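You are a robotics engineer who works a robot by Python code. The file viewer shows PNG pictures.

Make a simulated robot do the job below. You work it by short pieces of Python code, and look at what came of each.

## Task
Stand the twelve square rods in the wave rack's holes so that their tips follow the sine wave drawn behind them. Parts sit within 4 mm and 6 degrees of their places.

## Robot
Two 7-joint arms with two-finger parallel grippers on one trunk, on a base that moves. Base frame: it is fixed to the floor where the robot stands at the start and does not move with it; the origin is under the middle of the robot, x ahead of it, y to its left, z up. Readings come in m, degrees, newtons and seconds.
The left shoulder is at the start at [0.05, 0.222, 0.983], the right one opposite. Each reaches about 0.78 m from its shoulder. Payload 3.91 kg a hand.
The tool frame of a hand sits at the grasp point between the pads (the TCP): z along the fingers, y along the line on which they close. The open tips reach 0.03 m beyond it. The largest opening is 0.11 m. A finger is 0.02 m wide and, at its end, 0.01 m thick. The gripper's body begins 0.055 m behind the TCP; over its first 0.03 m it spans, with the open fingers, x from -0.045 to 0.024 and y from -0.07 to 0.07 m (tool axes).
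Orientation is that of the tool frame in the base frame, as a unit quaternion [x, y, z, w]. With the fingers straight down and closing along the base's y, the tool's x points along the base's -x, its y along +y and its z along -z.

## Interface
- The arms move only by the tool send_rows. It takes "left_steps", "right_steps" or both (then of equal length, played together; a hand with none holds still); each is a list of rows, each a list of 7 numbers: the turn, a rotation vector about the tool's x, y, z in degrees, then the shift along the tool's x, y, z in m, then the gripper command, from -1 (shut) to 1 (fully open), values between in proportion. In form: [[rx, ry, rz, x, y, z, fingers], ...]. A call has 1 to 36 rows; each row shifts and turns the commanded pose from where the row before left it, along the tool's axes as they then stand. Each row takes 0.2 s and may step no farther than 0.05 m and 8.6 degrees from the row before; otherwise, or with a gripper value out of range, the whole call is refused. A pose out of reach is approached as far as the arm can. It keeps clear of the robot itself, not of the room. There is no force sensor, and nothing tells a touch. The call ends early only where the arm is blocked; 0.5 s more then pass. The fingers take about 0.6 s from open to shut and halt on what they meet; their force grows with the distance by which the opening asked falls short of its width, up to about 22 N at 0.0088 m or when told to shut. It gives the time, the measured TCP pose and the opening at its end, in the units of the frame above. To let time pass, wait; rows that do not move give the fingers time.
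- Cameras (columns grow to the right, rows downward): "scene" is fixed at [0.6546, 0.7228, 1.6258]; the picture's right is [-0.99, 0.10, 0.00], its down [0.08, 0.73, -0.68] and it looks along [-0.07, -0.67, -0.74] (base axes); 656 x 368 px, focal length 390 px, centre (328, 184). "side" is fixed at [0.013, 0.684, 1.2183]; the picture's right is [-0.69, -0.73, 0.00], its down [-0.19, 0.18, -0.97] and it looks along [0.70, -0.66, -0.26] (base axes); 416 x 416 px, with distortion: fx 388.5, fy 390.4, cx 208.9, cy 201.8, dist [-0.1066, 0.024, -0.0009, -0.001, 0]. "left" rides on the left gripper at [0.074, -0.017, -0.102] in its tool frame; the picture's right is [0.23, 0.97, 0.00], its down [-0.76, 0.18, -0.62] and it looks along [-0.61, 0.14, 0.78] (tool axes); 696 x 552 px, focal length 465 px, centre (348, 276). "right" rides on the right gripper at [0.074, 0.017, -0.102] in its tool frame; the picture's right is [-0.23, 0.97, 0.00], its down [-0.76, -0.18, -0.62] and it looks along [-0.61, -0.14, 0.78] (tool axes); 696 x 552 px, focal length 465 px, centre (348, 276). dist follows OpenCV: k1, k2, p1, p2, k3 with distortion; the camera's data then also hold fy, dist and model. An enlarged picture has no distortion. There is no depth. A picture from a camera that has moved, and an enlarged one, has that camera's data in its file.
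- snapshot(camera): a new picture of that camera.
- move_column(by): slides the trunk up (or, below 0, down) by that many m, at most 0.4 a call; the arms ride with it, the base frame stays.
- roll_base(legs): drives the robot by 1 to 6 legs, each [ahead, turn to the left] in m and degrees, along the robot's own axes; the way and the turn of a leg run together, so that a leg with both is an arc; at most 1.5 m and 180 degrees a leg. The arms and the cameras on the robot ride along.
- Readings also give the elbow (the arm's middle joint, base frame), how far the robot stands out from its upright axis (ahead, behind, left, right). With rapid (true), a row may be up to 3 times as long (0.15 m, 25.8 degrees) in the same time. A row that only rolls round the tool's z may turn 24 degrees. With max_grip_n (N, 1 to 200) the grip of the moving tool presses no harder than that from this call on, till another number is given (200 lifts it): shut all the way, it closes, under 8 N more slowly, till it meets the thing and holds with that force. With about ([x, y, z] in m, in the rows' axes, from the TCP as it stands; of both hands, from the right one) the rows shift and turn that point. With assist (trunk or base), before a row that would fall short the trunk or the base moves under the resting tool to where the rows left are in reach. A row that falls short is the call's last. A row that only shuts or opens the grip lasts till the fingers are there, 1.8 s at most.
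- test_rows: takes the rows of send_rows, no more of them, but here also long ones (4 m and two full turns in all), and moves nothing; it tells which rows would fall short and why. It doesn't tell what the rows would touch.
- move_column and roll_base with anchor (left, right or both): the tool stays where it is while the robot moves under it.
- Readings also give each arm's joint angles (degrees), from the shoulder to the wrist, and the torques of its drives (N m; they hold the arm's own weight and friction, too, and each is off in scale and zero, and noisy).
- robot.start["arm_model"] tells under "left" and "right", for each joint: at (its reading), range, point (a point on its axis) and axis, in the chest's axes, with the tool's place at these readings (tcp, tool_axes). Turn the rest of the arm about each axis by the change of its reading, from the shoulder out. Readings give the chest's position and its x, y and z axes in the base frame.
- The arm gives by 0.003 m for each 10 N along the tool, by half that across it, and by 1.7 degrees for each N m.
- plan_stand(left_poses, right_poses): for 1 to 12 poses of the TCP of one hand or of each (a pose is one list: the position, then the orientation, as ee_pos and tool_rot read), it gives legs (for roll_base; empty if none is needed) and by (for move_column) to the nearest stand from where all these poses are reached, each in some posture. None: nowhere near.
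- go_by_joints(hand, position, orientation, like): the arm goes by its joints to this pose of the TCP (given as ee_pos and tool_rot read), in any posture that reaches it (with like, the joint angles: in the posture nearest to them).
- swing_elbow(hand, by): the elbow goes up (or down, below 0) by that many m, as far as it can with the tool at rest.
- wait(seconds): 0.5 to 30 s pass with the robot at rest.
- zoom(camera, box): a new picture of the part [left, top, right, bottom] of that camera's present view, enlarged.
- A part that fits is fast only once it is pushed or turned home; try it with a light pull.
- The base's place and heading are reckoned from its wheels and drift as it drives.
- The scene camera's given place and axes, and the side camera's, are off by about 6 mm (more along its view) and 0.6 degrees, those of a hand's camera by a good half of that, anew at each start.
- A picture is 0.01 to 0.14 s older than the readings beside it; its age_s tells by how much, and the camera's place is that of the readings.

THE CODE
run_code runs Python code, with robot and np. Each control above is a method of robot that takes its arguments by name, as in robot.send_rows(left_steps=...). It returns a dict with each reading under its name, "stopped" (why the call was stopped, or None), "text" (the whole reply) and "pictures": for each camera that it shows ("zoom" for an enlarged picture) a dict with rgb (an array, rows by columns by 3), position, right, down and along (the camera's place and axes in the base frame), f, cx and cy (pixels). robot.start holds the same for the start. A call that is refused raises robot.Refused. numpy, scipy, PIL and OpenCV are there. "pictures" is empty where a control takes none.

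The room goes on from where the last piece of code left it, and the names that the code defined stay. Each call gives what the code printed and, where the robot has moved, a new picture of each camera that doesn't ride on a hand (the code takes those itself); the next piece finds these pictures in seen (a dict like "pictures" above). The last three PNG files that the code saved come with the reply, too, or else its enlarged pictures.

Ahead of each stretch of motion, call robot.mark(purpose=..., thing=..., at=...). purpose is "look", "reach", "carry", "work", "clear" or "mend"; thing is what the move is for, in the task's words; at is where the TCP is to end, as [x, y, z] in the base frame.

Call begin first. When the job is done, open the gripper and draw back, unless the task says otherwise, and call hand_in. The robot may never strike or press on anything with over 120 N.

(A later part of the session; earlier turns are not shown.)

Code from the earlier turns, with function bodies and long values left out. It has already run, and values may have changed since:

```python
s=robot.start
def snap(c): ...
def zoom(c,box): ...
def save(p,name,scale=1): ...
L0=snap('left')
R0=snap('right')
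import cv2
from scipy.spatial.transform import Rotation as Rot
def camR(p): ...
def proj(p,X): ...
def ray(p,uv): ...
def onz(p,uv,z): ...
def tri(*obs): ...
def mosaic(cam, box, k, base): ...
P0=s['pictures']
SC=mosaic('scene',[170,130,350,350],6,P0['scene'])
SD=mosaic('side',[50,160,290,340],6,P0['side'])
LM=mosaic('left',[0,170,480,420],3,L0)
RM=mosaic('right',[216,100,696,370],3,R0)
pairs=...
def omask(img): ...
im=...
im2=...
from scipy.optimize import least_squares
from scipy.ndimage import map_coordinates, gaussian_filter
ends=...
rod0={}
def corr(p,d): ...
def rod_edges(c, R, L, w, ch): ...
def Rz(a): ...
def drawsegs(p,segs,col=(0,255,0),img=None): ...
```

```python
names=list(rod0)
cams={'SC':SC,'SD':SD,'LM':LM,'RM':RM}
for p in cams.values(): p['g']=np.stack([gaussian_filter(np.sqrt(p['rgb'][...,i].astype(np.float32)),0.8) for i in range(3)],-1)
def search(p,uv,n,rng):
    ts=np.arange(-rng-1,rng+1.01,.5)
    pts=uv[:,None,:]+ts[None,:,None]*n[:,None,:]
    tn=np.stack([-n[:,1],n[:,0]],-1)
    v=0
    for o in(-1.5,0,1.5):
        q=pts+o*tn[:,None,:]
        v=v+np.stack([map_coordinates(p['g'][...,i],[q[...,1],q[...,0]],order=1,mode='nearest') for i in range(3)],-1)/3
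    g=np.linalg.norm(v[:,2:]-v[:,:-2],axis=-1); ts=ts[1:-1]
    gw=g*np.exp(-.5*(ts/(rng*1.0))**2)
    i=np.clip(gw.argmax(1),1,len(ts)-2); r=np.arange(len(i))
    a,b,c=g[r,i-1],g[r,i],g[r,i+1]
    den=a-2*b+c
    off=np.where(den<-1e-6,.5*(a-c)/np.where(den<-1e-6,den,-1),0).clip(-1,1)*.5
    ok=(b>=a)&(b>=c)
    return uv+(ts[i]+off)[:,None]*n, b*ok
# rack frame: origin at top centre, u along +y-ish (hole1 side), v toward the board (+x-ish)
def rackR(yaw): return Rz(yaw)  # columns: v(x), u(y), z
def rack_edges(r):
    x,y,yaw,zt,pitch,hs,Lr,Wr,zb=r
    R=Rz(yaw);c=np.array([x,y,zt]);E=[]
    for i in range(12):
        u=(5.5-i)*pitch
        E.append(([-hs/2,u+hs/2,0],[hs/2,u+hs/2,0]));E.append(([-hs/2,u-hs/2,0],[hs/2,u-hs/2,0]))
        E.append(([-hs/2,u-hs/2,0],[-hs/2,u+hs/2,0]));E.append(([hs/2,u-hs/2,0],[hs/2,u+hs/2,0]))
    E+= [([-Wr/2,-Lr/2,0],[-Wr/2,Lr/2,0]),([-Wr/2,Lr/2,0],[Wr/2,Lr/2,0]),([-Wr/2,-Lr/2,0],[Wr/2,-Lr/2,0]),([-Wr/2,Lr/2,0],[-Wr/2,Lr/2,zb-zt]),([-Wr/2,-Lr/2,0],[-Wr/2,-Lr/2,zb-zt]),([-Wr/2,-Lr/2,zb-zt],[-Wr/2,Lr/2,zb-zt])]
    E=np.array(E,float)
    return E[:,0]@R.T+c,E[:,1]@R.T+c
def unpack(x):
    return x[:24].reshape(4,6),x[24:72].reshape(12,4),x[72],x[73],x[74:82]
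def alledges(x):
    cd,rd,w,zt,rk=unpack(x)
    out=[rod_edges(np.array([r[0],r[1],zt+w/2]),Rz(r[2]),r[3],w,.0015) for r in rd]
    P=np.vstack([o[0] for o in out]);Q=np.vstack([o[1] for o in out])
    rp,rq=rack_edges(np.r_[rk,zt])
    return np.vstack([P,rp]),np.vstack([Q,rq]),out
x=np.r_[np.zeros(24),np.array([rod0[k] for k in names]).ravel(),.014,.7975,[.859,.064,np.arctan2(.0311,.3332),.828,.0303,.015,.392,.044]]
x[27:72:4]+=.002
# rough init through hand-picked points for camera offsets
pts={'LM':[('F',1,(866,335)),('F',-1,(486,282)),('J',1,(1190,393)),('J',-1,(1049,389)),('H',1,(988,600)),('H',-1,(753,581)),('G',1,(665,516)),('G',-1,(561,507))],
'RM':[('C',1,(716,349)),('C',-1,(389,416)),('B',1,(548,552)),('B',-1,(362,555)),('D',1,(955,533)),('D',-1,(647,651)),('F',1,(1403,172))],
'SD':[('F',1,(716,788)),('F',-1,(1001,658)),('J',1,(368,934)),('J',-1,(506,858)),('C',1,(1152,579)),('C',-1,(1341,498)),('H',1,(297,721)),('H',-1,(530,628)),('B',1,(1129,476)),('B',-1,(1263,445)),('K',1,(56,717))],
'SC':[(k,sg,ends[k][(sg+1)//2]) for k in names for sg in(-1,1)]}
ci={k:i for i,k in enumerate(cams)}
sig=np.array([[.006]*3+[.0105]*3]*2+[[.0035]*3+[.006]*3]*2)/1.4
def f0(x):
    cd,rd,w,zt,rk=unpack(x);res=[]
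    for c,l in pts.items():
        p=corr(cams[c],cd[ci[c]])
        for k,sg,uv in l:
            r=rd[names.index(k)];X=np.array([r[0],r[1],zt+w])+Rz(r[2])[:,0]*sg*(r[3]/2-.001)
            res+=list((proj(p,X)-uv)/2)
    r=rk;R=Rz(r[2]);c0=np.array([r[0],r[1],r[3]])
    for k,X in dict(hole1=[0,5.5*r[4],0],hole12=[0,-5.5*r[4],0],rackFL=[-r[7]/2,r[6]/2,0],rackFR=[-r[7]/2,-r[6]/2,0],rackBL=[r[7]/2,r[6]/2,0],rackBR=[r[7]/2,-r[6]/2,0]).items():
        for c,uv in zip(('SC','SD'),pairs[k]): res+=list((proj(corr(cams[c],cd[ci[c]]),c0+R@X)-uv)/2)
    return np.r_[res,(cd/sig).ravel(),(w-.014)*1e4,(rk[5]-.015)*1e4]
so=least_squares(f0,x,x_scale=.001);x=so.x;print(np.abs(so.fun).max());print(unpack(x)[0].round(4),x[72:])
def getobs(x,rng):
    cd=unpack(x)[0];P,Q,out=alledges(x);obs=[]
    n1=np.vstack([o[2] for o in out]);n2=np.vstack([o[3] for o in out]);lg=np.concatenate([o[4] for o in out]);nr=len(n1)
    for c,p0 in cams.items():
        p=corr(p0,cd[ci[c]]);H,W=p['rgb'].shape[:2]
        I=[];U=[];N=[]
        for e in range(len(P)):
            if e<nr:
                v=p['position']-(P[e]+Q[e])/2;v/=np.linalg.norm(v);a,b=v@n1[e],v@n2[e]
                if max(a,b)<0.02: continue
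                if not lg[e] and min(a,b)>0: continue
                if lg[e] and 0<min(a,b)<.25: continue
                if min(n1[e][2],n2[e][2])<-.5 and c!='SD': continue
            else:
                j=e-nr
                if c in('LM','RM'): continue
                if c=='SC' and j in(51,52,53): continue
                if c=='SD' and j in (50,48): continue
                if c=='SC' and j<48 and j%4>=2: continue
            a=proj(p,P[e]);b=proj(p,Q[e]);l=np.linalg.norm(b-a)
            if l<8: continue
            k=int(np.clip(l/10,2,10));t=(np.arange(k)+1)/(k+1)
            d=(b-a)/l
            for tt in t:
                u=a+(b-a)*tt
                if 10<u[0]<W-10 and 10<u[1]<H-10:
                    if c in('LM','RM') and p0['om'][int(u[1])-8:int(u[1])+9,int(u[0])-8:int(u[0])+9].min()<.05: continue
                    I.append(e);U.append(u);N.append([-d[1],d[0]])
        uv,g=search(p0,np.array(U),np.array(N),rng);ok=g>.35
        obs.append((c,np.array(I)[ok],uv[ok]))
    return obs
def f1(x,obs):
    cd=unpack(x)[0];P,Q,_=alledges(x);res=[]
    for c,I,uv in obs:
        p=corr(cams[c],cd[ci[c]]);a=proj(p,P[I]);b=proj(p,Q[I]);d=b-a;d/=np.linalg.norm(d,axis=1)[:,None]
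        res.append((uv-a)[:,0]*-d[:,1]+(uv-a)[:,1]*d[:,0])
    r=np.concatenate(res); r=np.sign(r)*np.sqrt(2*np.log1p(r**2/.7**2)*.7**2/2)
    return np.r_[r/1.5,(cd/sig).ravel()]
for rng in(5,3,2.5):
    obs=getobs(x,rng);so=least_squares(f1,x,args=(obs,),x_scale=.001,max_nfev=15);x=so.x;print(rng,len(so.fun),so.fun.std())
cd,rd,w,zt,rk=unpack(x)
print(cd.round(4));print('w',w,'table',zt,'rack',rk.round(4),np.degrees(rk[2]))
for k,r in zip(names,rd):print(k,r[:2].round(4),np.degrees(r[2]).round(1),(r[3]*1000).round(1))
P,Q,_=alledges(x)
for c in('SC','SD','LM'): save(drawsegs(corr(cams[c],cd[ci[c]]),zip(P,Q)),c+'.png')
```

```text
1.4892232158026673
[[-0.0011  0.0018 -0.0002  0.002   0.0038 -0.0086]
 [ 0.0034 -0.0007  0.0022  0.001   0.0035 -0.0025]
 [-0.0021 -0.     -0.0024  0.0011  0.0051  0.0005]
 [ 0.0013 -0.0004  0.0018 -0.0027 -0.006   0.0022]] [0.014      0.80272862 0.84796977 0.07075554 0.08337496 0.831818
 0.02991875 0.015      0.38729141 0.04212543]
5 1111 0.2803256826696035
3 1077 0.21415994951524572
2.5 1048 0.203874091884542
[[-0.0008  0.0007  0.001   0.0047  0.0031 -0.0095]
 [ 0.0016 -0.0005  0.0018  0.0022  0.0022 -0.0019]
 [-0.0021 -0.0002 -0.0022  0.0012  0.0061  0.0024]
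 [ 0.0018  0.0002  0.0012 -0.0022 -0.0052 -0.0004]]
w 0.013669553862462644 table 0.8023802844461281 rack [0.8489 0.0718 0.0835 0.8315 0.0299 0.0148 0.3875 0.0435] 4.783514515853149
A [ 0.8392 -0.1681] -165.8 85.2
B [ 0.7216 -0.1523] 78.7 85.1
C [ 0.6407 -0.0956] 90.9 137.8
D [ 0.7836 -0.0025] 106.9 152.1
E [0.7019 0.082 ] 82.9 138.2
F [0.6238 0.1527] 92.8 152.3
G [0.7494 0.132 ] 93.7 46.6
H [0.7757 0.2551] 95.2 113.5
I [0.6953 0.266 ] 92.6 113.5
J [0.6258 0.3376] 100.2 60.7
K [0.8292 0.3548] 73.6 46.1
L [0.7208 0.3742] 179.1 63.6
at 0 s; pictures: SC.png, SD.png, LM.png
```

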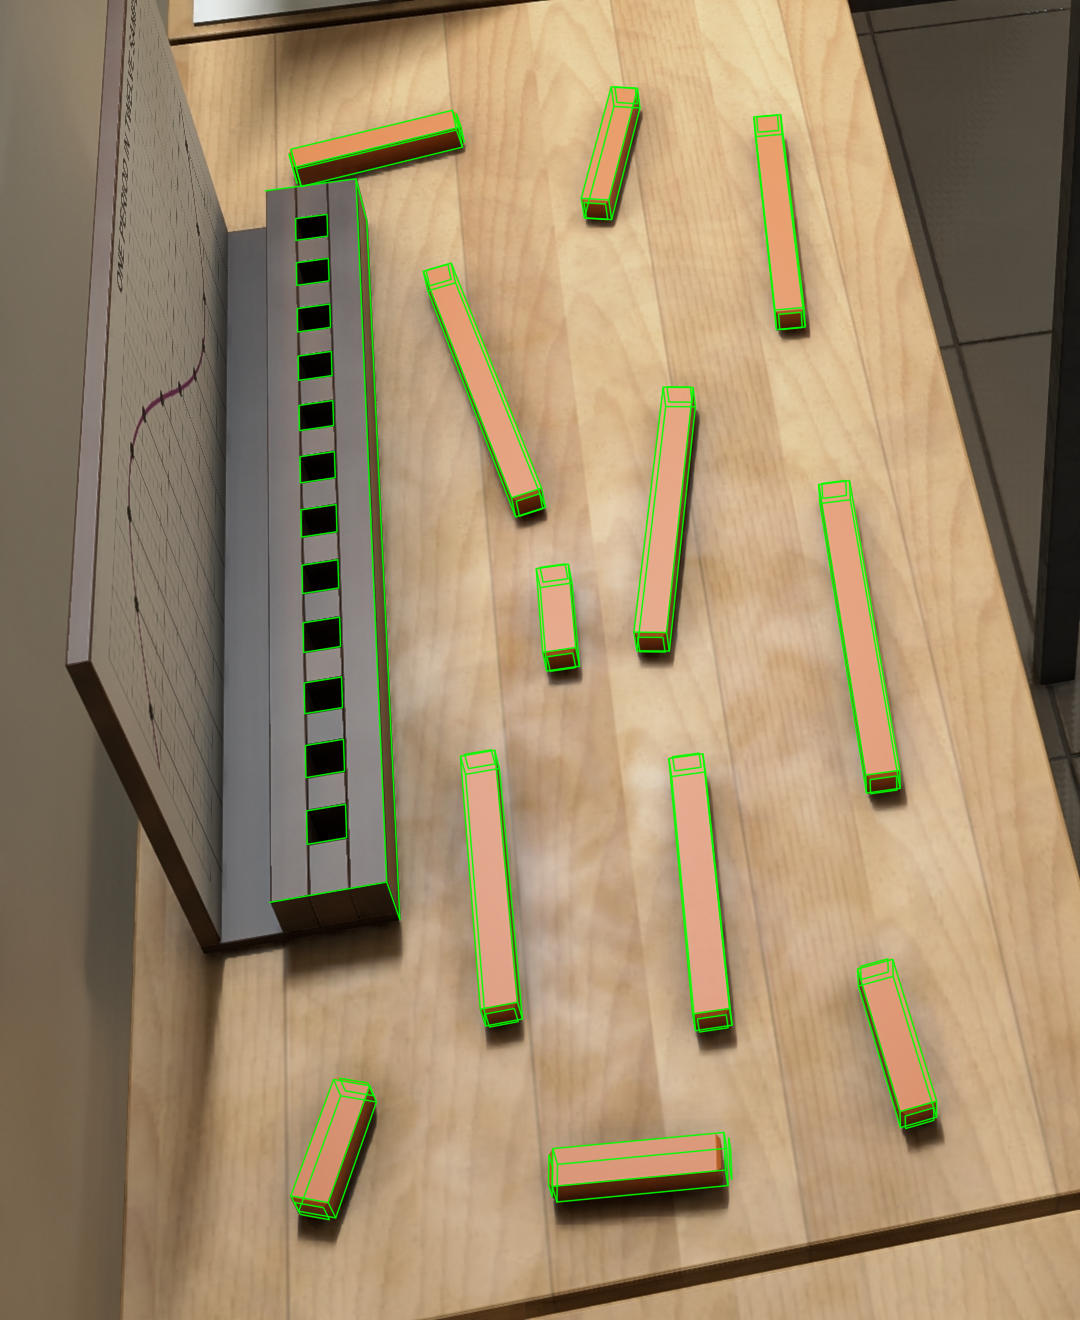

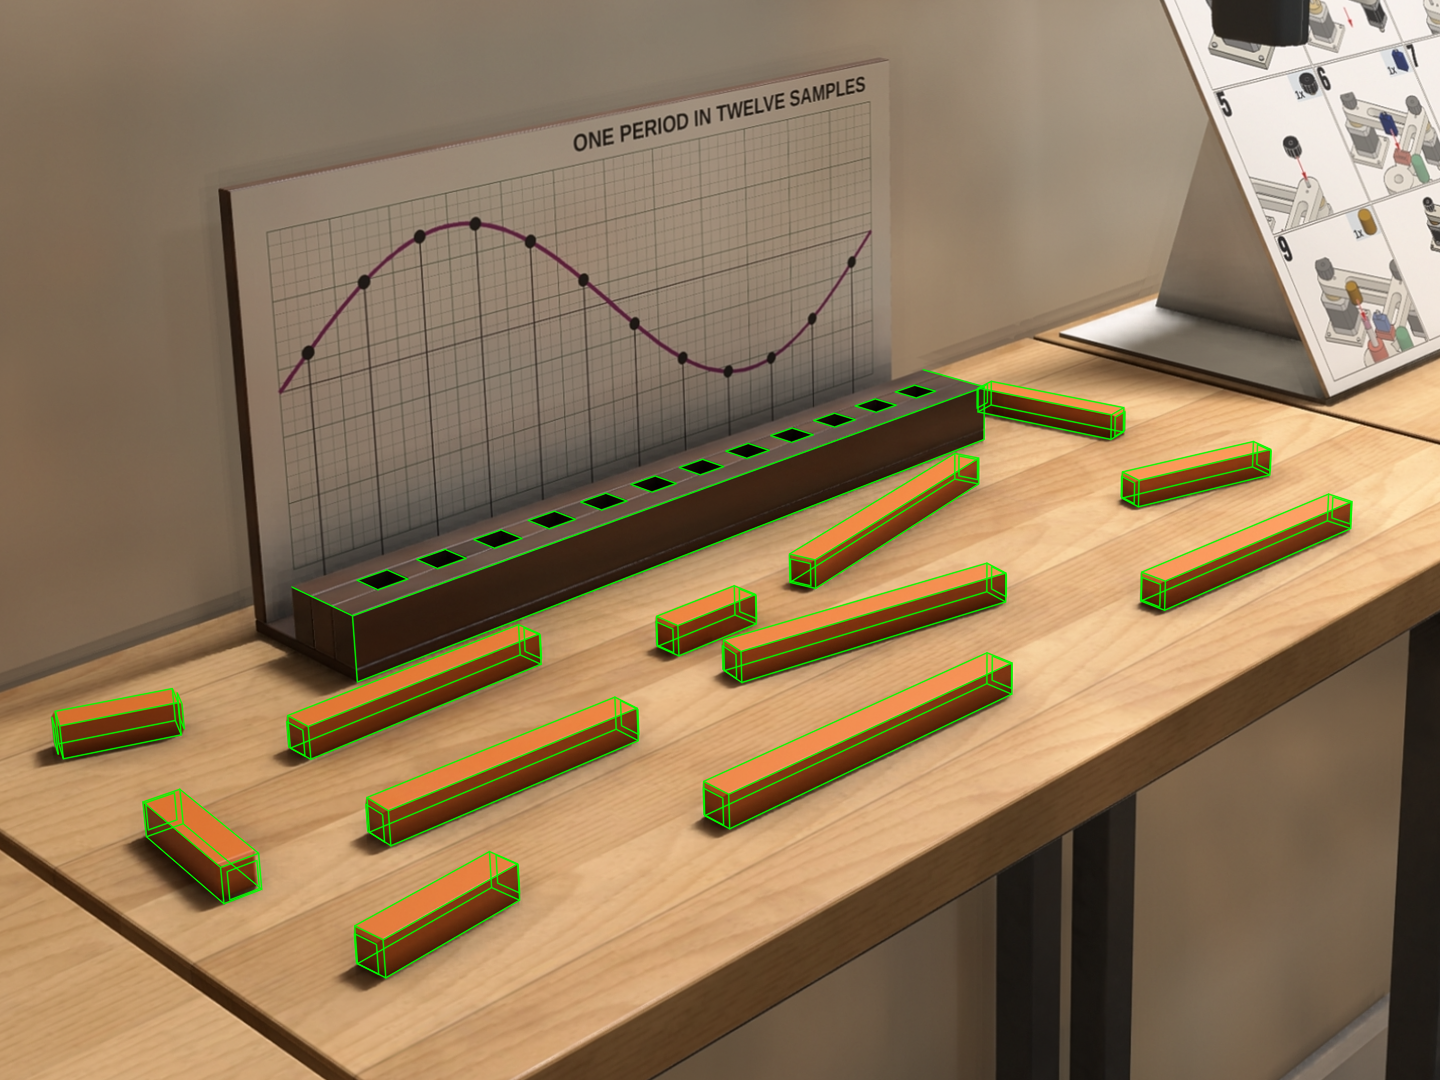

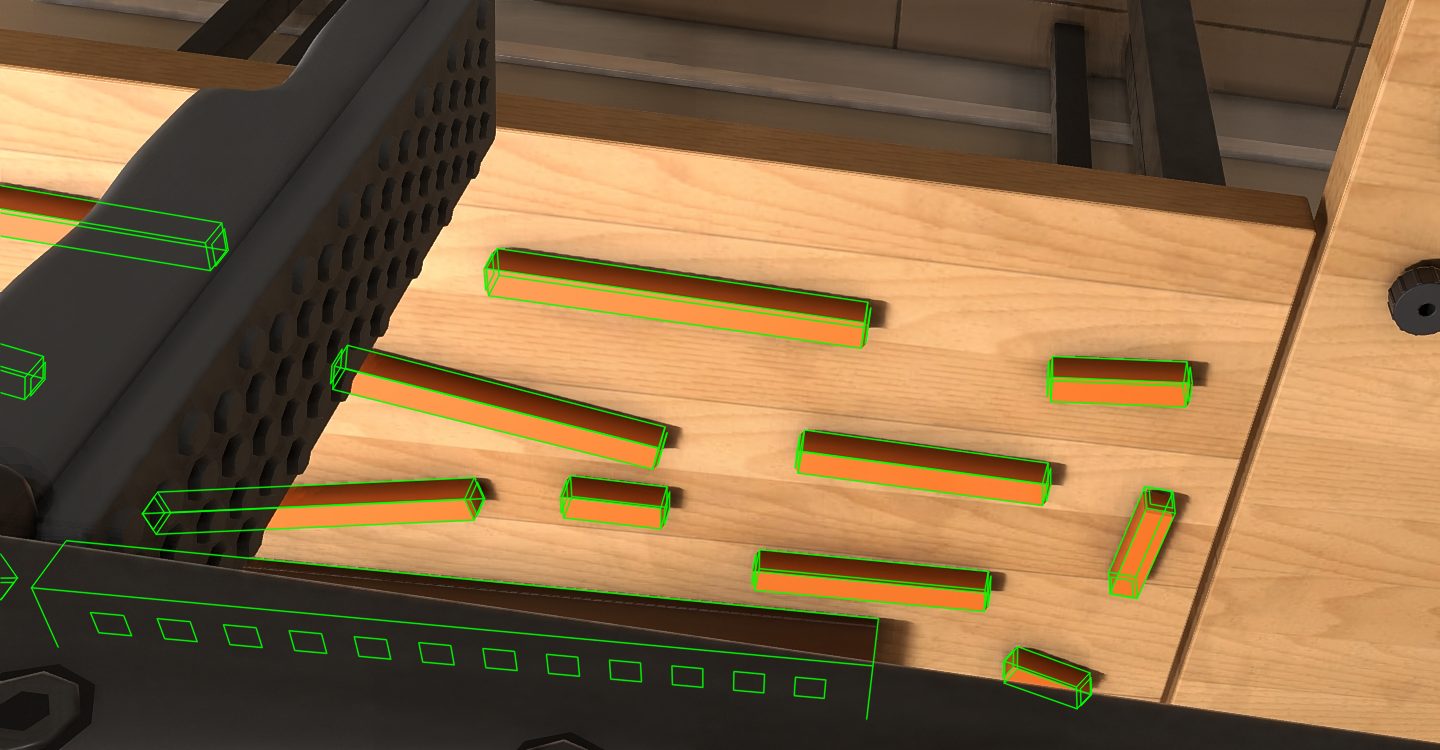

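```python
X0=x.copy()
SCc=corr(SC,cd[0]);SDc=corr(SD,cd[1])
dots=[(308,352),(364,282),(420,236),(475,223),(530,241),(584,280),(635,323),(683,358),(728,371),(771,357),(812,318),(852,262)]
Rr=Rz(rk[2]);c0=np.array([rk[0],rk[1],rk[3]])
for k,(a,b) in pairs.items():
    if k.startswith(('dot','board')):
        X,r=tri((SCc,a),(SDc,b));print(k,((X-c0)@Rr).round(4),np.round(r,4))
for u in dots:
    d=ray(SDc,u);t=(0.0435-(SDc['position']-c0)@Rr[:,0])/(d@Rr[:,0]);X=SDc['position']+t*d
    print(((X-c0)@Rr).round(4), round((X[2]-zt)*1000,1))
save(mosaic('side',[220,0,416,200],4,P0['side']),'a.png')
save(mosaic('scene',[360,0,656,368],3,P0['scene']),'b.png')
```

```text
boardTL [0.0437 0.1934 0.1655] [0.0003 0.0003]
dot1 [0.0433 0.1643 0.0902] [0.0003 0.0003]
dot4 [0.0435 0.0748 0.1291] [0.0002 0.0002]
dot12 [ 0.0434 -0.1631  0.0618] [0. 0.]
[0.0435 0.1638 0.0902] 119.4
[0.0435 0.1342 0.1145] 143.6
[0.0435 0.1044 0.1289] 158.0
[0.0435 0.0751 0.129 ] 158.2
[0.0435 0.0454 0.1148] 144.0
[0.0435 0.0153 0.09  ] 119.1
[ 0.0435 -0.0144  0.0623] 91.4
[ 0.0435 -0.0441  0.0376] 66.7
[ 0.0435 -0.0735  0.0237] 52.8
[ 0.0435 -0.1033  0.0238] 53.0
[ 0.0435 -0.1331  0.0379] 67.0
[ 0.0435 -0.1632  0.0617] 90.9
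at 0 s; pictures: a.png, b.png
```

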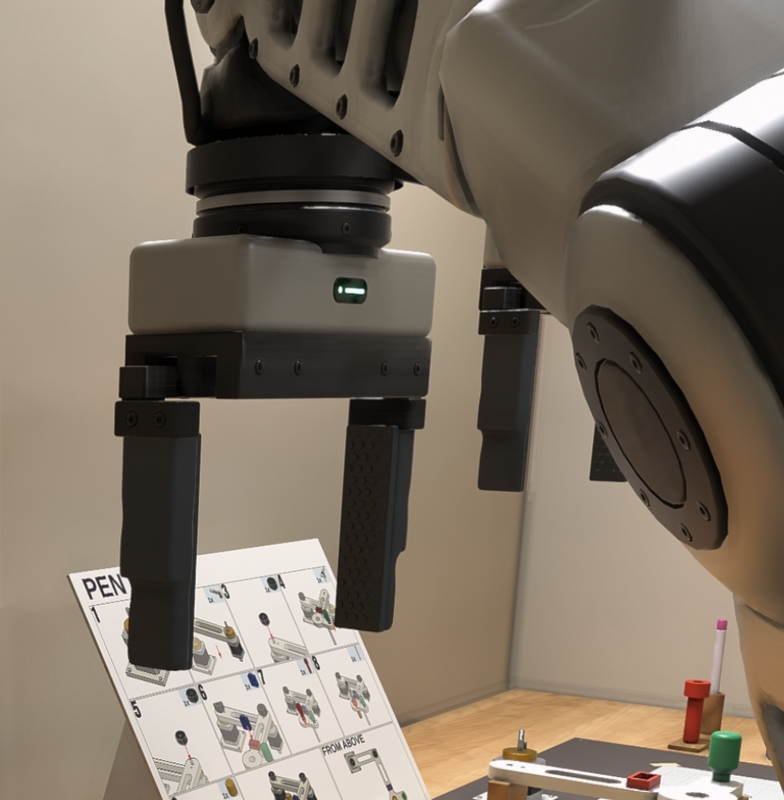

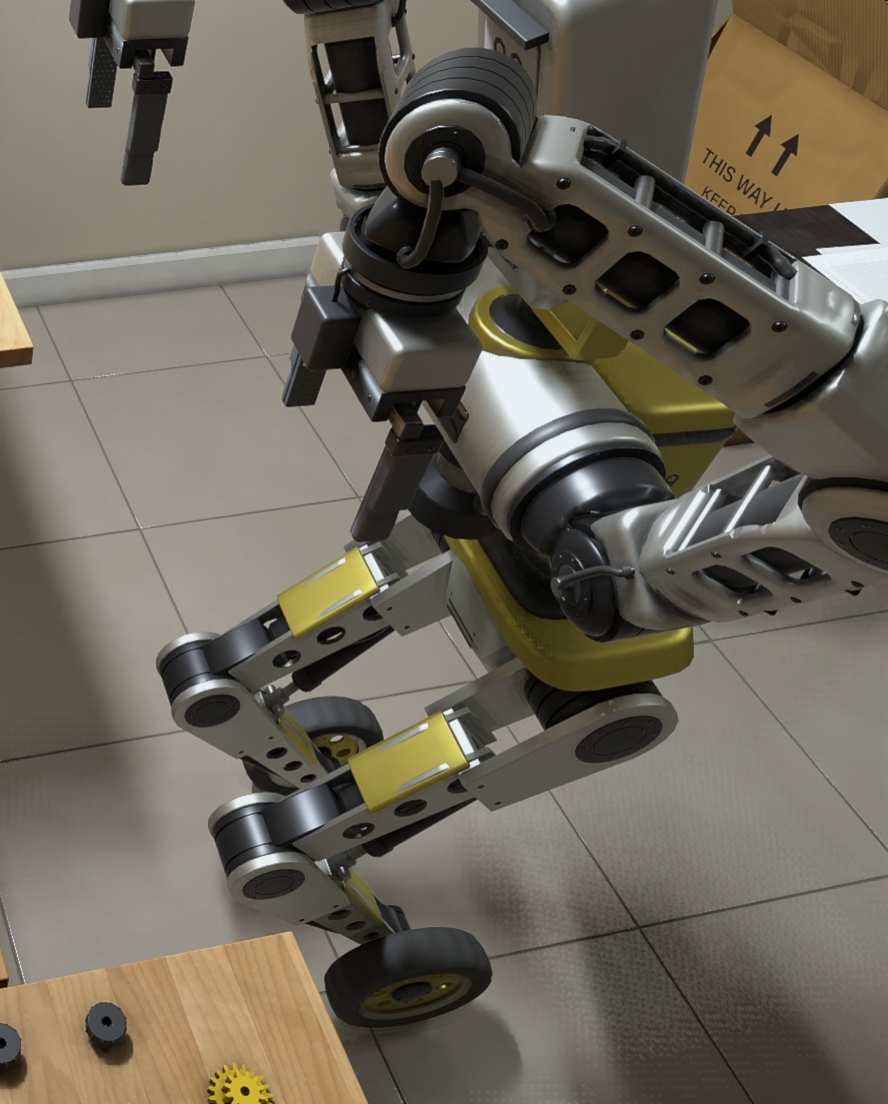

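```python
AM=s['arm_model']
def fk(hand,q,chest=np.zeros(3),full=False):
    m=AM[hand];R=np.eye(3);t=np.zeros(3);ax=[];pt=[]
    for i in range(7):
        a=np.array(m['axis'][i]);a/=np.linalg.norm(a);p=np.array(m['point'][i])
        ax.append(R@a);pt.append(R@p+t+chest)
        th=np.radians(q[i]-m['at'][i]);K=np.array([[0,-a[2],a[1]],[a[2],0,-a[0]],[-a[1],a[0],0]])
        Ri=np.eye(3)+np.sin(th)*K+(1-np.cos(th))*K@K
        t=t+R@(p-Ri@p);R=R@Ri
    P=R@np.array(m['tcp'])+t+chest;T=R@Rot.from_matrix(np.array(m['tool_axes']).T).as_matrix()
    return (P,T,np.array(ax),np.array(pt)) if full else (P,T)
def ik(hand,P,T,q0,chest,it=60,null=0.0):
    q=np.array(q0,float);rg=np.array(AM[hand]['range']);mid=rg.mean(1);half=(rg[:,1]-rg[:,0])/2
    for k in range(it):
        p,t,ax,pt=fk(hand,q,chest,True)
        e=np.r_[P-p,Rot.from_matrix(T@t.T).as_rotvec()*.2]
        J=np.vstack([np.cross(ax,p-pt).T,ax.T*.2])
        if np.linalg.norm(e)<1e-5 and (null==0 or k>it-10): break
        Ji=J.T@np.linalg.inv(J@J.T+1e-4*np.eye(6));dq=Ji@e
        if null and k<it-10: dq+=(np.eye(7)-Ji@J)@(-null*((q-mid)/half)**5)
        dq=np.degrees(dq);dq*=min(1,15/max(1e-9,np.abs(dq).max()))
        q=np.clip(q+dq,rg[:,0],rg[:,1])
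    return q,np.linalg.norm(e)
ZT=zt; W=.0138
LEN=dict(A=.0853,B=.0853,C=.1381,D=.1523,E=.1381,F=.1523,G=.0463,H=.1135,I=.1135,J=.0607,K=.0463,L=.0607)
ROD={k:dict(c=np.array([r[0],r[1],zt+W/2]),yaw=r[2],L=LEN[k]) for k,r in zip(names,rd)}
ROD['L']['c'][0]+=.0014
APEX={.1523:.062,.1381:.060,.1135:.056,.0853:.050,.0607:.047,.0463:.041}
S2=2**-.5
def pickpose(k,toward,clear=.002):
    r=ROD[k];d=np.array([np.cos(r['yaw']),np.sin(r['yaw']),0])
    if d@toward<0:d=-d
    up=np.array([0,0,1.]);z=(d-up)*S2;xx=(d+up)*S2;T=np.c_[xx,np.cross(z,xx),z]
    apex=r['c']+d*(r['L']/2-APEX[r['L']]);apex[2]=r['c'][2]-W/2+clear
    return apex-T@[-.01,0,.03],T
RK=dict(c=c0.copy(),yaw=rk[2])
def hole(i): return RK['c']+Rz(RK['yaw'])@[0,(6.5-i)*.03,0]
def inspose(i,L,h):
    f=Rz(RK['yaw'])[:,0];up=np.array([0,0,1.]);z=(f-up)*S2;xx=(-f-up)*S2;T=np.c_[xx,np.cross(z,xx),z]
    apex=hole(i)+up*(h+APEX[L])+f*(W/2-.002)
    return apex-T@[-.01,0,.03],T
HL=[.1135,.1381,.1523,.1523,.1381,.1135,.0853,.0607,.0463,.0463,.0607,.0853]
sc0=P0['scene']
print('wheel',onz(sc0,(496.7,330),.1),'floor',onz(sc0,(497,341),0))
print('table edge',onz(SCc,(850,0),zt),onz(SCc,(1080,870),zt))
for nm,u in dict(ltab=(457,311),rtab=(371,116),rtab2=(311,123),mid=(362,326)).items(): print(nm,onz(sc0,u,zt).round(3))
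print('leg',onz(sc0,(347,243),0))
for y in(.1,.15,.2):
    for u in[(360+208/3,830/3),(360+157/3,665/3)]:
        d=ray(sc0,u);yy=y if u[1]>250 else -y;print(yy,(sc0['position']+d*(yy-sc0['position'][1])/d[1]).round(3))
for hand in('left','right'):
    print(hand,fk(hand,[0,0,0,2,0,0,0],full=True))
def pl(P,T): return [float(v) for v in np.r_[P,Rot.from_matrix(T).as_quat()]]
lp=[pl(*inspose(i,HL[i-1],-.024)) for i in(1,8,11)]+[pl(*pickpose(k,[.1,-1,0])) for k in 'KJGH']
rp=[pl(*inspose(i,HL[i-1],-.024)) for i in(4,7,12)]+[pl(*pickpose(k,[.1,1,0])) for k in 'BCDE']
print(robot.plan_stand(left_poses=lp,right_poses=rp))
```

```text
wheel [-0.07297979  0.17719706  0.1       ] floor [-0.10373204  0.18581775  0.        ]
table edge [ 0.59074635 -0.26524537  0.80238028] [0.54666912 0.27163346 0.80238028]
ltab [0.332 0.378 0.802]
rtab [ 0.396 -0.327  0.802]
rtab2 [ 0.603 -0.311  0.802]
mid [0.546 0.39  0.802]
leg [ 0.44576575 -0.35744404  0.        ]
0.1 [0.244 0.1   0.442]
-0.1 [ 0.259 -0.1    0.488]
0.15 [0.277 0.15  0.537]
-0.15 [ 0.235 -0.15   0.419]
0.2 [0.31  0.2   0.632]
-0.2 [ 0.211 -0.2    0.35 ]
left (array([ 0.0666553 ,  0.22216902, -0.77602252]), array([[-9.99393944e-01,  2.48881189e-04,  3.48092223e-02],
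       [ 2.49216498e-04,  9.99999969e-01,  5.29392775e-06],
       [-3.48092199e-02,  1.39657518e-05, -9.99393975e-01]]), array([[ 0.00000000e+00, -1.00000000e+00,  0.00000000e+00],
       [ 9.99999998e-01,  0.00000000e+00,  6.14716270e-05],
       [-2.10606665e-05,  6.43219106e-05,  9.99999998e-01],
       [-1.01809293e-04, -9.99999988e-01,  1.13283349e-04],
       [-3.49090713e-02,  2.22878966e-05,  9.99390492e-01],
       [-2.24975404e-04, -9.99999974e-01, -3.05332254e-05],
       [-3.48093021e-02, -4.73390840e-06,  9.99393973e-01]]), array([[ 0.05      ,  0.1578    ,  0.        ],
       [ 0.05      ,  0.2222    ,  0.        ],
       [ 0.05002242,  0.22216474, -0.08924499],
       [ 0.0700201 ,  0.22221944, -0.29760849],
       [ 0.05325364,  0.22215782, -0.3903704 ],
       [ 0.0600645 ,  0.22220813, -0.58613685],
       [ 0.06195057,  0.22218189, -0.64110449]]))
right (array([ 0.06683193, -0.22223185, -0.77596205]), array([[-9.99384150e-01, -1.07482737e-04,  3.50900058e-02],
       [-1.11502438e-04,  9.99999987e-01, -1.12597101e-04],
       [-3.50899932e-02, -1.16440379e-04, -9.99384150e-01]]), array([[ 0.00000000e+00, -1.00000000e+00,  0.00000000e+00],
       [-1.00000000e+00,  0.00000000e+00, -7.84597991e-06],
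       [ 6.60144375e-05, -1.00362749e-04, -9.99999993e-01],
       [-9.52027326e-05, -9.99999990e-01,  1.05456297e-04],
       [ 3.50910557e-02, -4.76359980e-05, -9.99384118e-01],
       [ 5.68871486e-05, -9.99999998e-01,  3.37635509e-05],
       [ 3.50888064e-02, -1.11097240e-04, -9.99384192e-01]]), array([[ 0.05      , -0.1578    ,  0.        ],
       [ 0.05      , -0.2222    ,  0.        ],
       [ 0.05001022, -0.22222853, -0.08931685],
       [ 0.07006973, -0.22219845, -0.29758978],
       [ 0.05326602, -0.2222208 , -0.39035273],
       [ 0.06014268, -0.22231229, -0.58607949],
       [ 0.0620975 , -0.22225484, -0.6410448 ]]))
{'stopped': None, 'text': 'legs: [[0.0, 11.3], [0.3824, 0.0], [0.0, -11.3]]\nby: 0.0', 'legs': [[0.0, 11.3], [0.3824, 0.0], [0.0, -11.3]], 'by': 0.0, 'pictures': {}}
at 0 s; pictures: scene, side
```

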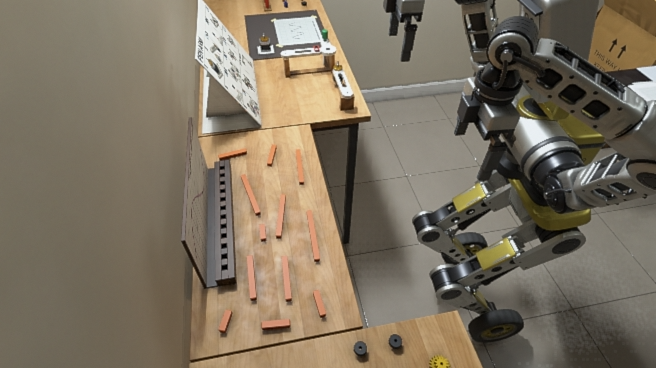

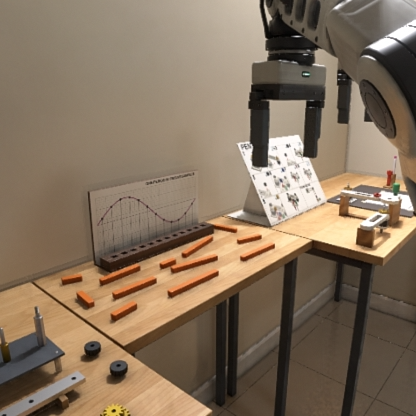

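```python
from scipy.optimize import brentq
def Ra(a,t):
    return Rot.from_rotvec(np.outer(np.atleast_1d(t),a)).as_matrix()
UP=np.array([.02,0,-.2976]);FO=np.array([-.02,0,-.288]);TL=.19
def allik(hand,P,T,chest,n=72):
    sg=1 if hand=='left' else -1
    S=chest+[.05,sg*.2222,0];Wp=P-T[:,2]*TL;v=Wp-S;D=np.linalg.norm(v)
    g=lambda t:np.linalg.norm(UP+Rot.from_rotvec([0,-t,0]).apply(FO))-D
    if g(np.radians(8))<0 or g(np.radians(144))>0:return None
    q4=brentq(g,np.radians(8),np.radians(144));R4=Rot.from_rotvec([0,-q4,0]).as_matrix();w0=UP+R4@FO
    a=np.cross(w0,v);R0=Rot.from_rotvec(a/np.linalg.norm(a)*np.arctan2(np.linalg.norm(a),w0@v)).as_matrix()
    Rs=Ra(v/D,np.linspace(0,2*np.pi,n,endpoint=False))@R0
    el=S+Rs@UP
    e=Rot.from_matrix(Rs).as_euler('YXZ');e2=np.c_[e[:,0]+np.pi,np.pi-e[:,1],e[:,2]+np.pi]
    Rw=np.swapaxes(Rs@R4,1,2)@T@np.diag([-1,1,-1.])
    w=Rot.from_matrix(Rw).as_euler('ZYZ');w2=np.c_[w[:,0]+np.pi,-w[:,1],w[:,2]+np.pi]
    out=[]
    for ee in(e,e2):
        for ww in(w,w2):
            q=np.degrees(np.c_[-ee[:,0],sg*ee[:,1],sg*ee[:,2],np.full(n,q4),sg*ww[:,0],-ww[:,1],sg*ww[:,2]])
            q=(q+180)%360-180;out.append(q)
    q=np.vstack(out);el=np.vstack([el]*4);rg=np.array(AM[hand]['range'])
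    mg=np.minimum(q-rg[:,0],rg[:,1]-q).min(1)
    return q,el,mg
for hand in('left','right'):
    ch=np.array(s['chest position']);q,el,mg=allik(hand,np.array(s[hand+'_ee_pos']),Rot.from_quat(s[hand+'_tool_rot']).as_matrix(),ch,720)
    i=np.abs(q-AM[hand]['at']).sum(1).argmin();print(q[i].round(1),el[i])
import warnings;warnings.filterwarnings('ignore')
def report(chest):
    print('chest',chest)
    for hand,tw in(('left',[.1,-1,0]),('right',[.1,1,0])):
        for nm,(P,T) in [(k,pickpose(k,tw)) for k in names]+[(i,inspose(i,HL[i-1],-.024)) for i in range(1,13)]:
            r=allik(hand,P,T,chest)
            if r is None: print(hand,nm,'--');continue
            q,el,mg=r;o=''
            for b in(1,-1):
                m=np.where((q[:,5]*b>0)&(el[:,2]>.92),mg,-99);i=m.argmax();o+=f' | {m[i]:.0f} {q[i].round().astype(int)} ez {el[i,2]:.2f}'
            print(hand,nm,o)
report(np.array([.27,0,1.10]))
```

```text
[  -9.9  146.5   45.6   83.8  147.3 -110.9   34.8] [0.10727008 0.37440537 1.23246287]
[ 156.     7.3 -128.4   52.1  -25.6  115.2 -143.5] [ 0.18182872 -0.24441096  1.2489944 ]
chest [0.27 0.   1.1 ]
left A --
left B  | 31 [ 73   8 -91  70 -69  49 -54] ez 1.01 | 31 [ 73   8 -91  70 111 -49 126] ez 1.01
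left C  | 39 [  52   22  -72  105 -112   56  -17] ez 0.93 | 13 [ 105    9 -134  105  140   -2  136] ez 1.16
left D  | 53 [ 74  30 -92  86 -85  37 -26] ez 1.03 | 28 [  92   26 -119   86  124  -20  142] ez 1.10
left E  | 48 [ 51  43 -62  96 -80  66 -59] ez 0.96 | 48 [ 51  43 -62  96 100 -66 121] ez 0.96
left F  | 25 [ 15  52 -26 119 -91  71 -51] ez 0.92 | 25 [ 15  52 -26 119  89 -71 129] ez 0.92
left G  | 55 [ 58  52 -70  89 -69  60 -65] ez 1.00 | 53 [ 58  52 -70  89 111 -60 115] ez 1.00
left H  | 52 [ 76  57 -94  73 -45  63 -88] ez 1.05 | 43 [ 60  56 -69  73 121 -70  98] ez 1.02
left I  | 52 [ 61  71 -79  92 -53  62 -84] ez 1.05 | 46 [ 43  68 -54  92 118 -68 100] ez 1.01
left J  | 46 [-13  91 -14  98 -41  59 -97] ez 1.10 | 43 [-20  76   7  98 121 -70  94] ez 1.03
left K --
left L  | 21 [ -19   56   10  123 -142   57   26] ez 0.94 | 21 [ -20   60    8  123   38  -54 -150] ez 0.96
left 1  | 22 [ 101   49 -122  110 -142   55  -90] ez 1.13 | 34 [ 38  41 -40 110  24 -79  48] ez 0.93
left 2  | 23 [  99   45 -118  109 -141   59  -89] ez 1.12 | 35 [ 48  42 -54 109  25 -79  58] ez 0.96
left 3  | 25 [ 101   39 -120  108 -139   60  -84] ez 1.14 | 36 [ 59  41 -68 108  28 -79  67] ez 0.99
left 4  | 25 [ 102   33 -122  106 -137   61  -81] ez 1.15 | 38 [ 74  38 -86 106  33 -76  79] ez 1.03
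left 5  | 27 [ 100   28 -118  103 -137   64  -80] ez 1.14 | 41 [ 82  33 -97 103  36 -74  87] ez 1.06
left 6  | 27 [  97   23 -115  100 -137   66  -80] ez 1.12 | 42 [  89   26 -105  100   39  -72   93] ez 1.09
left 7  | 29 [  97   17 -117   95 -135   66  -78] ez 1.13 | 42 [  86   21 -103   95   38  -73   93] ez 1.08
left 8  | 30 [  94   12 -114   91 -134   68  -79] ez 1.11 | 38 [  84   15 -101   91   38  -75   93] ez 1.07
left 9  | 29 [  92    7 -112   85 -135   69  -80] ez 1.10 | 33 [ 75  10 -90  85  31 -80  86] ez 1.02
left 10  | 26 [  86    3 -105   79 -138   73  -84] ez 1.08 | 28 [ 74   5 -89  79  29 -80  85] ez 1.02
left 11  | 21 [  82   -2  -99   73 -141   76  -89] ez 1.06 | 22 [ 76  -1 -91  73  32 -79  86] ez 1.03
left 12  | 15 [  78   -8  -93   65 -145   78  -94] ez 1.04 | 15 [ 75  -8 -89  65  31 -79  84] ez 1.03
right A  | 19 [  76   48  -97  104 -145   48   65] ez 1.04 | 40 [  81   48 -104  104   34  -46 -111] ez 1.06
right B  | 43 [ 74  61 -94 101 -62  42 -59] ez 1.05 | 43 [ 74  61 -94 101 118 -42 121] ez 1.05
right C  | 29 [  90   55 -117  115  -61   31  -58] ez 1.09 | 29 [  90   55 -117  115  119  -31  122] ez 1.09
right D  | 42 [ 76  19 -91  60 -54  65 -81] ez 1.03 | 42 [ 73  19 -86  60 121 -67 101] ez 1.02
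right E  | 47 [ 70  24 -90  96 -98  40 -15] ez 1.00 | 19 [  99   14 -128   96  123  -10  149] ez 1.13
right F  | 35 [  66   12  -89   98 -106   44  -10] ez 0.98 | 16 [ 104   -2 -131   98  134   -3  146] ez 1.16
right G  | 36 [ 75  13 -92  72 -70  45 -50] ez 1.02 | 36 [ 75  13 -92  72 110 -45 130] ez 1.02
right H --
right I  | 12 [ 70 -11 -89  59 -87  43 -32] ez 1.00 | 12 [ 70 -11 -89  59  93 -43 148] ez 1.00
right J  | 3 [ 69 -20 -91  56 -87  44 -34] ez 1.00 | 3 [ 69 -20 -91  56  93 -44 146] ez 1.00
right K --
right L --
right 1  | -14 [  76  -37  -89   28 -147   65 -108] ez 1.04 | -14 [ 76 -37 -89  28  33 -65  72] ez 1.04
right 2  | -3 [  76  -26  -89   45 -147   71 -104] ez 1.04 | -3 [ 76 -26 -89  45  33 -71  76] ez 1.04
right 3  | 5 [  76  -18  -88   56 -148   74 -103] ez 1.03 | 5 [ 76 -18 -88  56  32 -74  77] ez 1.03
right 4  | 11 [  78  -12  -91   65 -146   75 -100] ez 1.04 | 11 [ 78 -12 -91  65  34 -75  80] ez 1.04
right 5  | 17 [  79   -6  -93   72 -144   75  -98] ez 1.04 | 17 [ 76  -6 -89  72  32 -76  79] ez 1.03
right 6  | 23 [  84    0  -99   77 -140   72  -94] ez 1.06 | 23 [ 77   0 -91  77  34 -75  80] ez 1.03
right 7  | 27 [  88    4 -105   82 -137   68  -90] ez 1.08 | 29 [ 75   6 -89  82  31 -76  79] ez 1.02
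right 8  | 29 [  96    6 -116   87 -133   61  -83] ez 1.12 | 34 [ 76  11 -90  87  32 -74  79] ez 1.03
right 9  | 28 [  97   11 -119   90 -134   58  -82] ez 1.13 | 39 [ 76  16 -92  90  33 -72  80] ez 1.03
right 10  | 27 [  96   17 -117   93 -137   58  -85] ez 1.12 | 44 [ 78  21 -94  93  34 -69  79] ez 1.04
right 11  | 27 [  99   21 -120   96 -136   55  -85] ez 1.13 | 48 [ 80  27 -95  96  35 -67  79] ez 1.05
right 12  | 26 [  98   27 -118   98 -138   54  -89] ez 1.13 | 46 [ 81  32 -97  98  37 -64  78] ez 1.06
at 0 s; pictures: none, as the robot has not moved
```

```python
def best(hand,P,T,chest,b):
    r=allik(hand,P,T,chest)
    if r is None:return -99,None,None
    q,el,mg=r;m=np.where((q[:,5]*b>12)&(el[:,2]>.97),mg,-99);i=m.argmax();return m[i],q[i],el[i]
tasks=[('left',k,pickpose(k,[.1,-1,0])) for k in 'KJLGHIFED']+[('left',i,inspose(i,HL[i-1],-.024)) for i in(1,4,11)]+[('right',k,pickpose(k,[.1,1,0])) for k in 'ABCD']+[('right',i,inspose(i,HL[i-1],-.024)) for i in(4,5,7,12)]
print(' '*18+' '.join(f'{h[0]}{k!s:>3}' for h,k,_ in tasks))
for bx in(.30,.33,.36):
  for by in(0,.04):
    for cz in(1.05,1.12,1.19):
        print(f'{bx:.2f} {by:.2f} {cz:.2f}    '+' '.join(f"{best(h,*PT,np.array([bx,by,cz]),-1 if h=='left' else 1)[0]:4.0f}" for h,k,PT in tasks))
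print('L other way',[best('left',*pickpose('L',[1,0,0]),np.array([.33,0,1.12]),b)[:2] for b in(1,-1)])
# overlay hand model on side view
def box(P,T,lo,hi):
    c=np.array([[a,b,cc] for a in(lo[0],hi[0]) for b in(lo[1],hi[1]) for cc in(lo[2],hi[2])])@T.T+P
    return [(c[i],c[j]) for i in range(8) for j in range(i) if bin(i^j).count('1')==1]
def handsegs(P,T,w):
    return box(P,T,[-.01,w/2,0],[.01,w/2+.01,.03])+box(P,T,[-.01,-w/2-.01,0],[.01,-w/2,.03])+box(P,T,[-.024,-.05,-.11],[.024,.05,-.055])
def pose(r,h): return np.array(r[h+'_ee_pos']),Rot.from_quat(r[h+'_tool_rot']).as_matrix()
HS=mosaic('side',[236,30,376,180],6,P0['side']);HC=mosaic('scene',[380,0,530,150],6,P0['scene'])
segs=handsegs(*pose(s,'left'),.11)+handsegs(*pose(s,'right'),.11)
save(np.hstack([drawsegs(corr(HS,cd[1]),segs),drawsegs(corr(HC,cd[0]),segs)]),'a.png')
save(mosaic('side',[0,270,160,416],5,P0['side']),'b.png')
```

```text
l  K l  J l  L l  G l  H l  I l  F l  E l  D l  1 l  4 l 11 r  A r  B r  C r  D r  4 r  5 r  7 r 12
0.30 0.00 1.05     -99   31   11   43   44   41   15   36   19   25   29   24   23   32   19   49   13   19   29   31
0.30 0.00 1.12     -99   37   18   49   46   47   21   42   22   28   32   23   12   38   25   47   13   18   25   21
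0.30 0.00 1.19     -99   46   27   58   49   51   30   51   28   35   39   21    3   46   34   42   11   15   21   12
0.30 0.04 1.05     -99   30    7   42   47   37   13   37   18   25   32   16   26   35   20   52   21   27   34   30
0.30 0.04 1.12     -99   36   14   47   50   42   20   43    9   29   35   15   15   40   26   52   20   24   26   19
0.30 0.04 1.19     -99   44   23   56   52   51   29   51   25   36   42   13    8   49   35   47   17   20   19    9
0.33 0.00 1.05      11   32    6   36   45   35    9   29    2   18   22   25   20   25   12   53   14   20   30   29
0.33 0.00 1.12     -99   32   13   41   47   41   15   35    7   22   26   24    8   31   19   51   13   19   26   19
0.33 0.00 1.19     -99   37   23   50   51   49   25   44   21   29   32   23   -1   40   28   47   11   16   21   10
0.33 0.04 1.05      19   25    2   34   46   30    7   30   -5   18   25   17   22   28   13   54   22   27   33   26
0.33 0.04 1.12      20   31    9   40   52   36   14   35    2   22   29   16   12   34   20   56   20   24   26   16
0.33 0.04 1.19     -99   38   19   49   54   45   24   44   17   29   35   15    5   43   29   52   17   20   19    6
0.36 0.00 1.05      18   28    2   29   43   29    3   22    2   11   16   24   16   19    6   51   14   20   30   22
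0.36 0.00 1.12      20   28    9   34   49   35   10   28    8   15   19   24    5   25   13   54   13   18   25   17
0.36 0.00 1.19     -99   32   20   43   53   43   20   37   16   23   26   24   -4   34   23   51   12   15   20    8
0.36 0.04 1.05      23   21  -99   27   39   24    1   23   17   12   19   17   16   22    7   49   22   27   33   20
0.36 0.04 1.12      25   27    5   33   44   30    8   29   22   16   22   17    9   28   14   54   20   24   25   14
0.36 0.04 1.19      25   33   16   42   53   39   19   38   16   23   29   16    2   37   24   56   17   20   17    3
L other way [(np.float64(13.233271178033874), array([ -41.89752633,   55.38345764,   21.33607707,  130.76672882,
       -146.1249596 ,   47.45303983,   29.82497037])), (np.float64(13.233271178033874), array([ -41.89752633,   55.38345764,   21.33607707,  130.76672882,
         33.8750404 ,  -47.45303983, -150.17502963]))]
at 0 s; pictures: a.png, b.png
```

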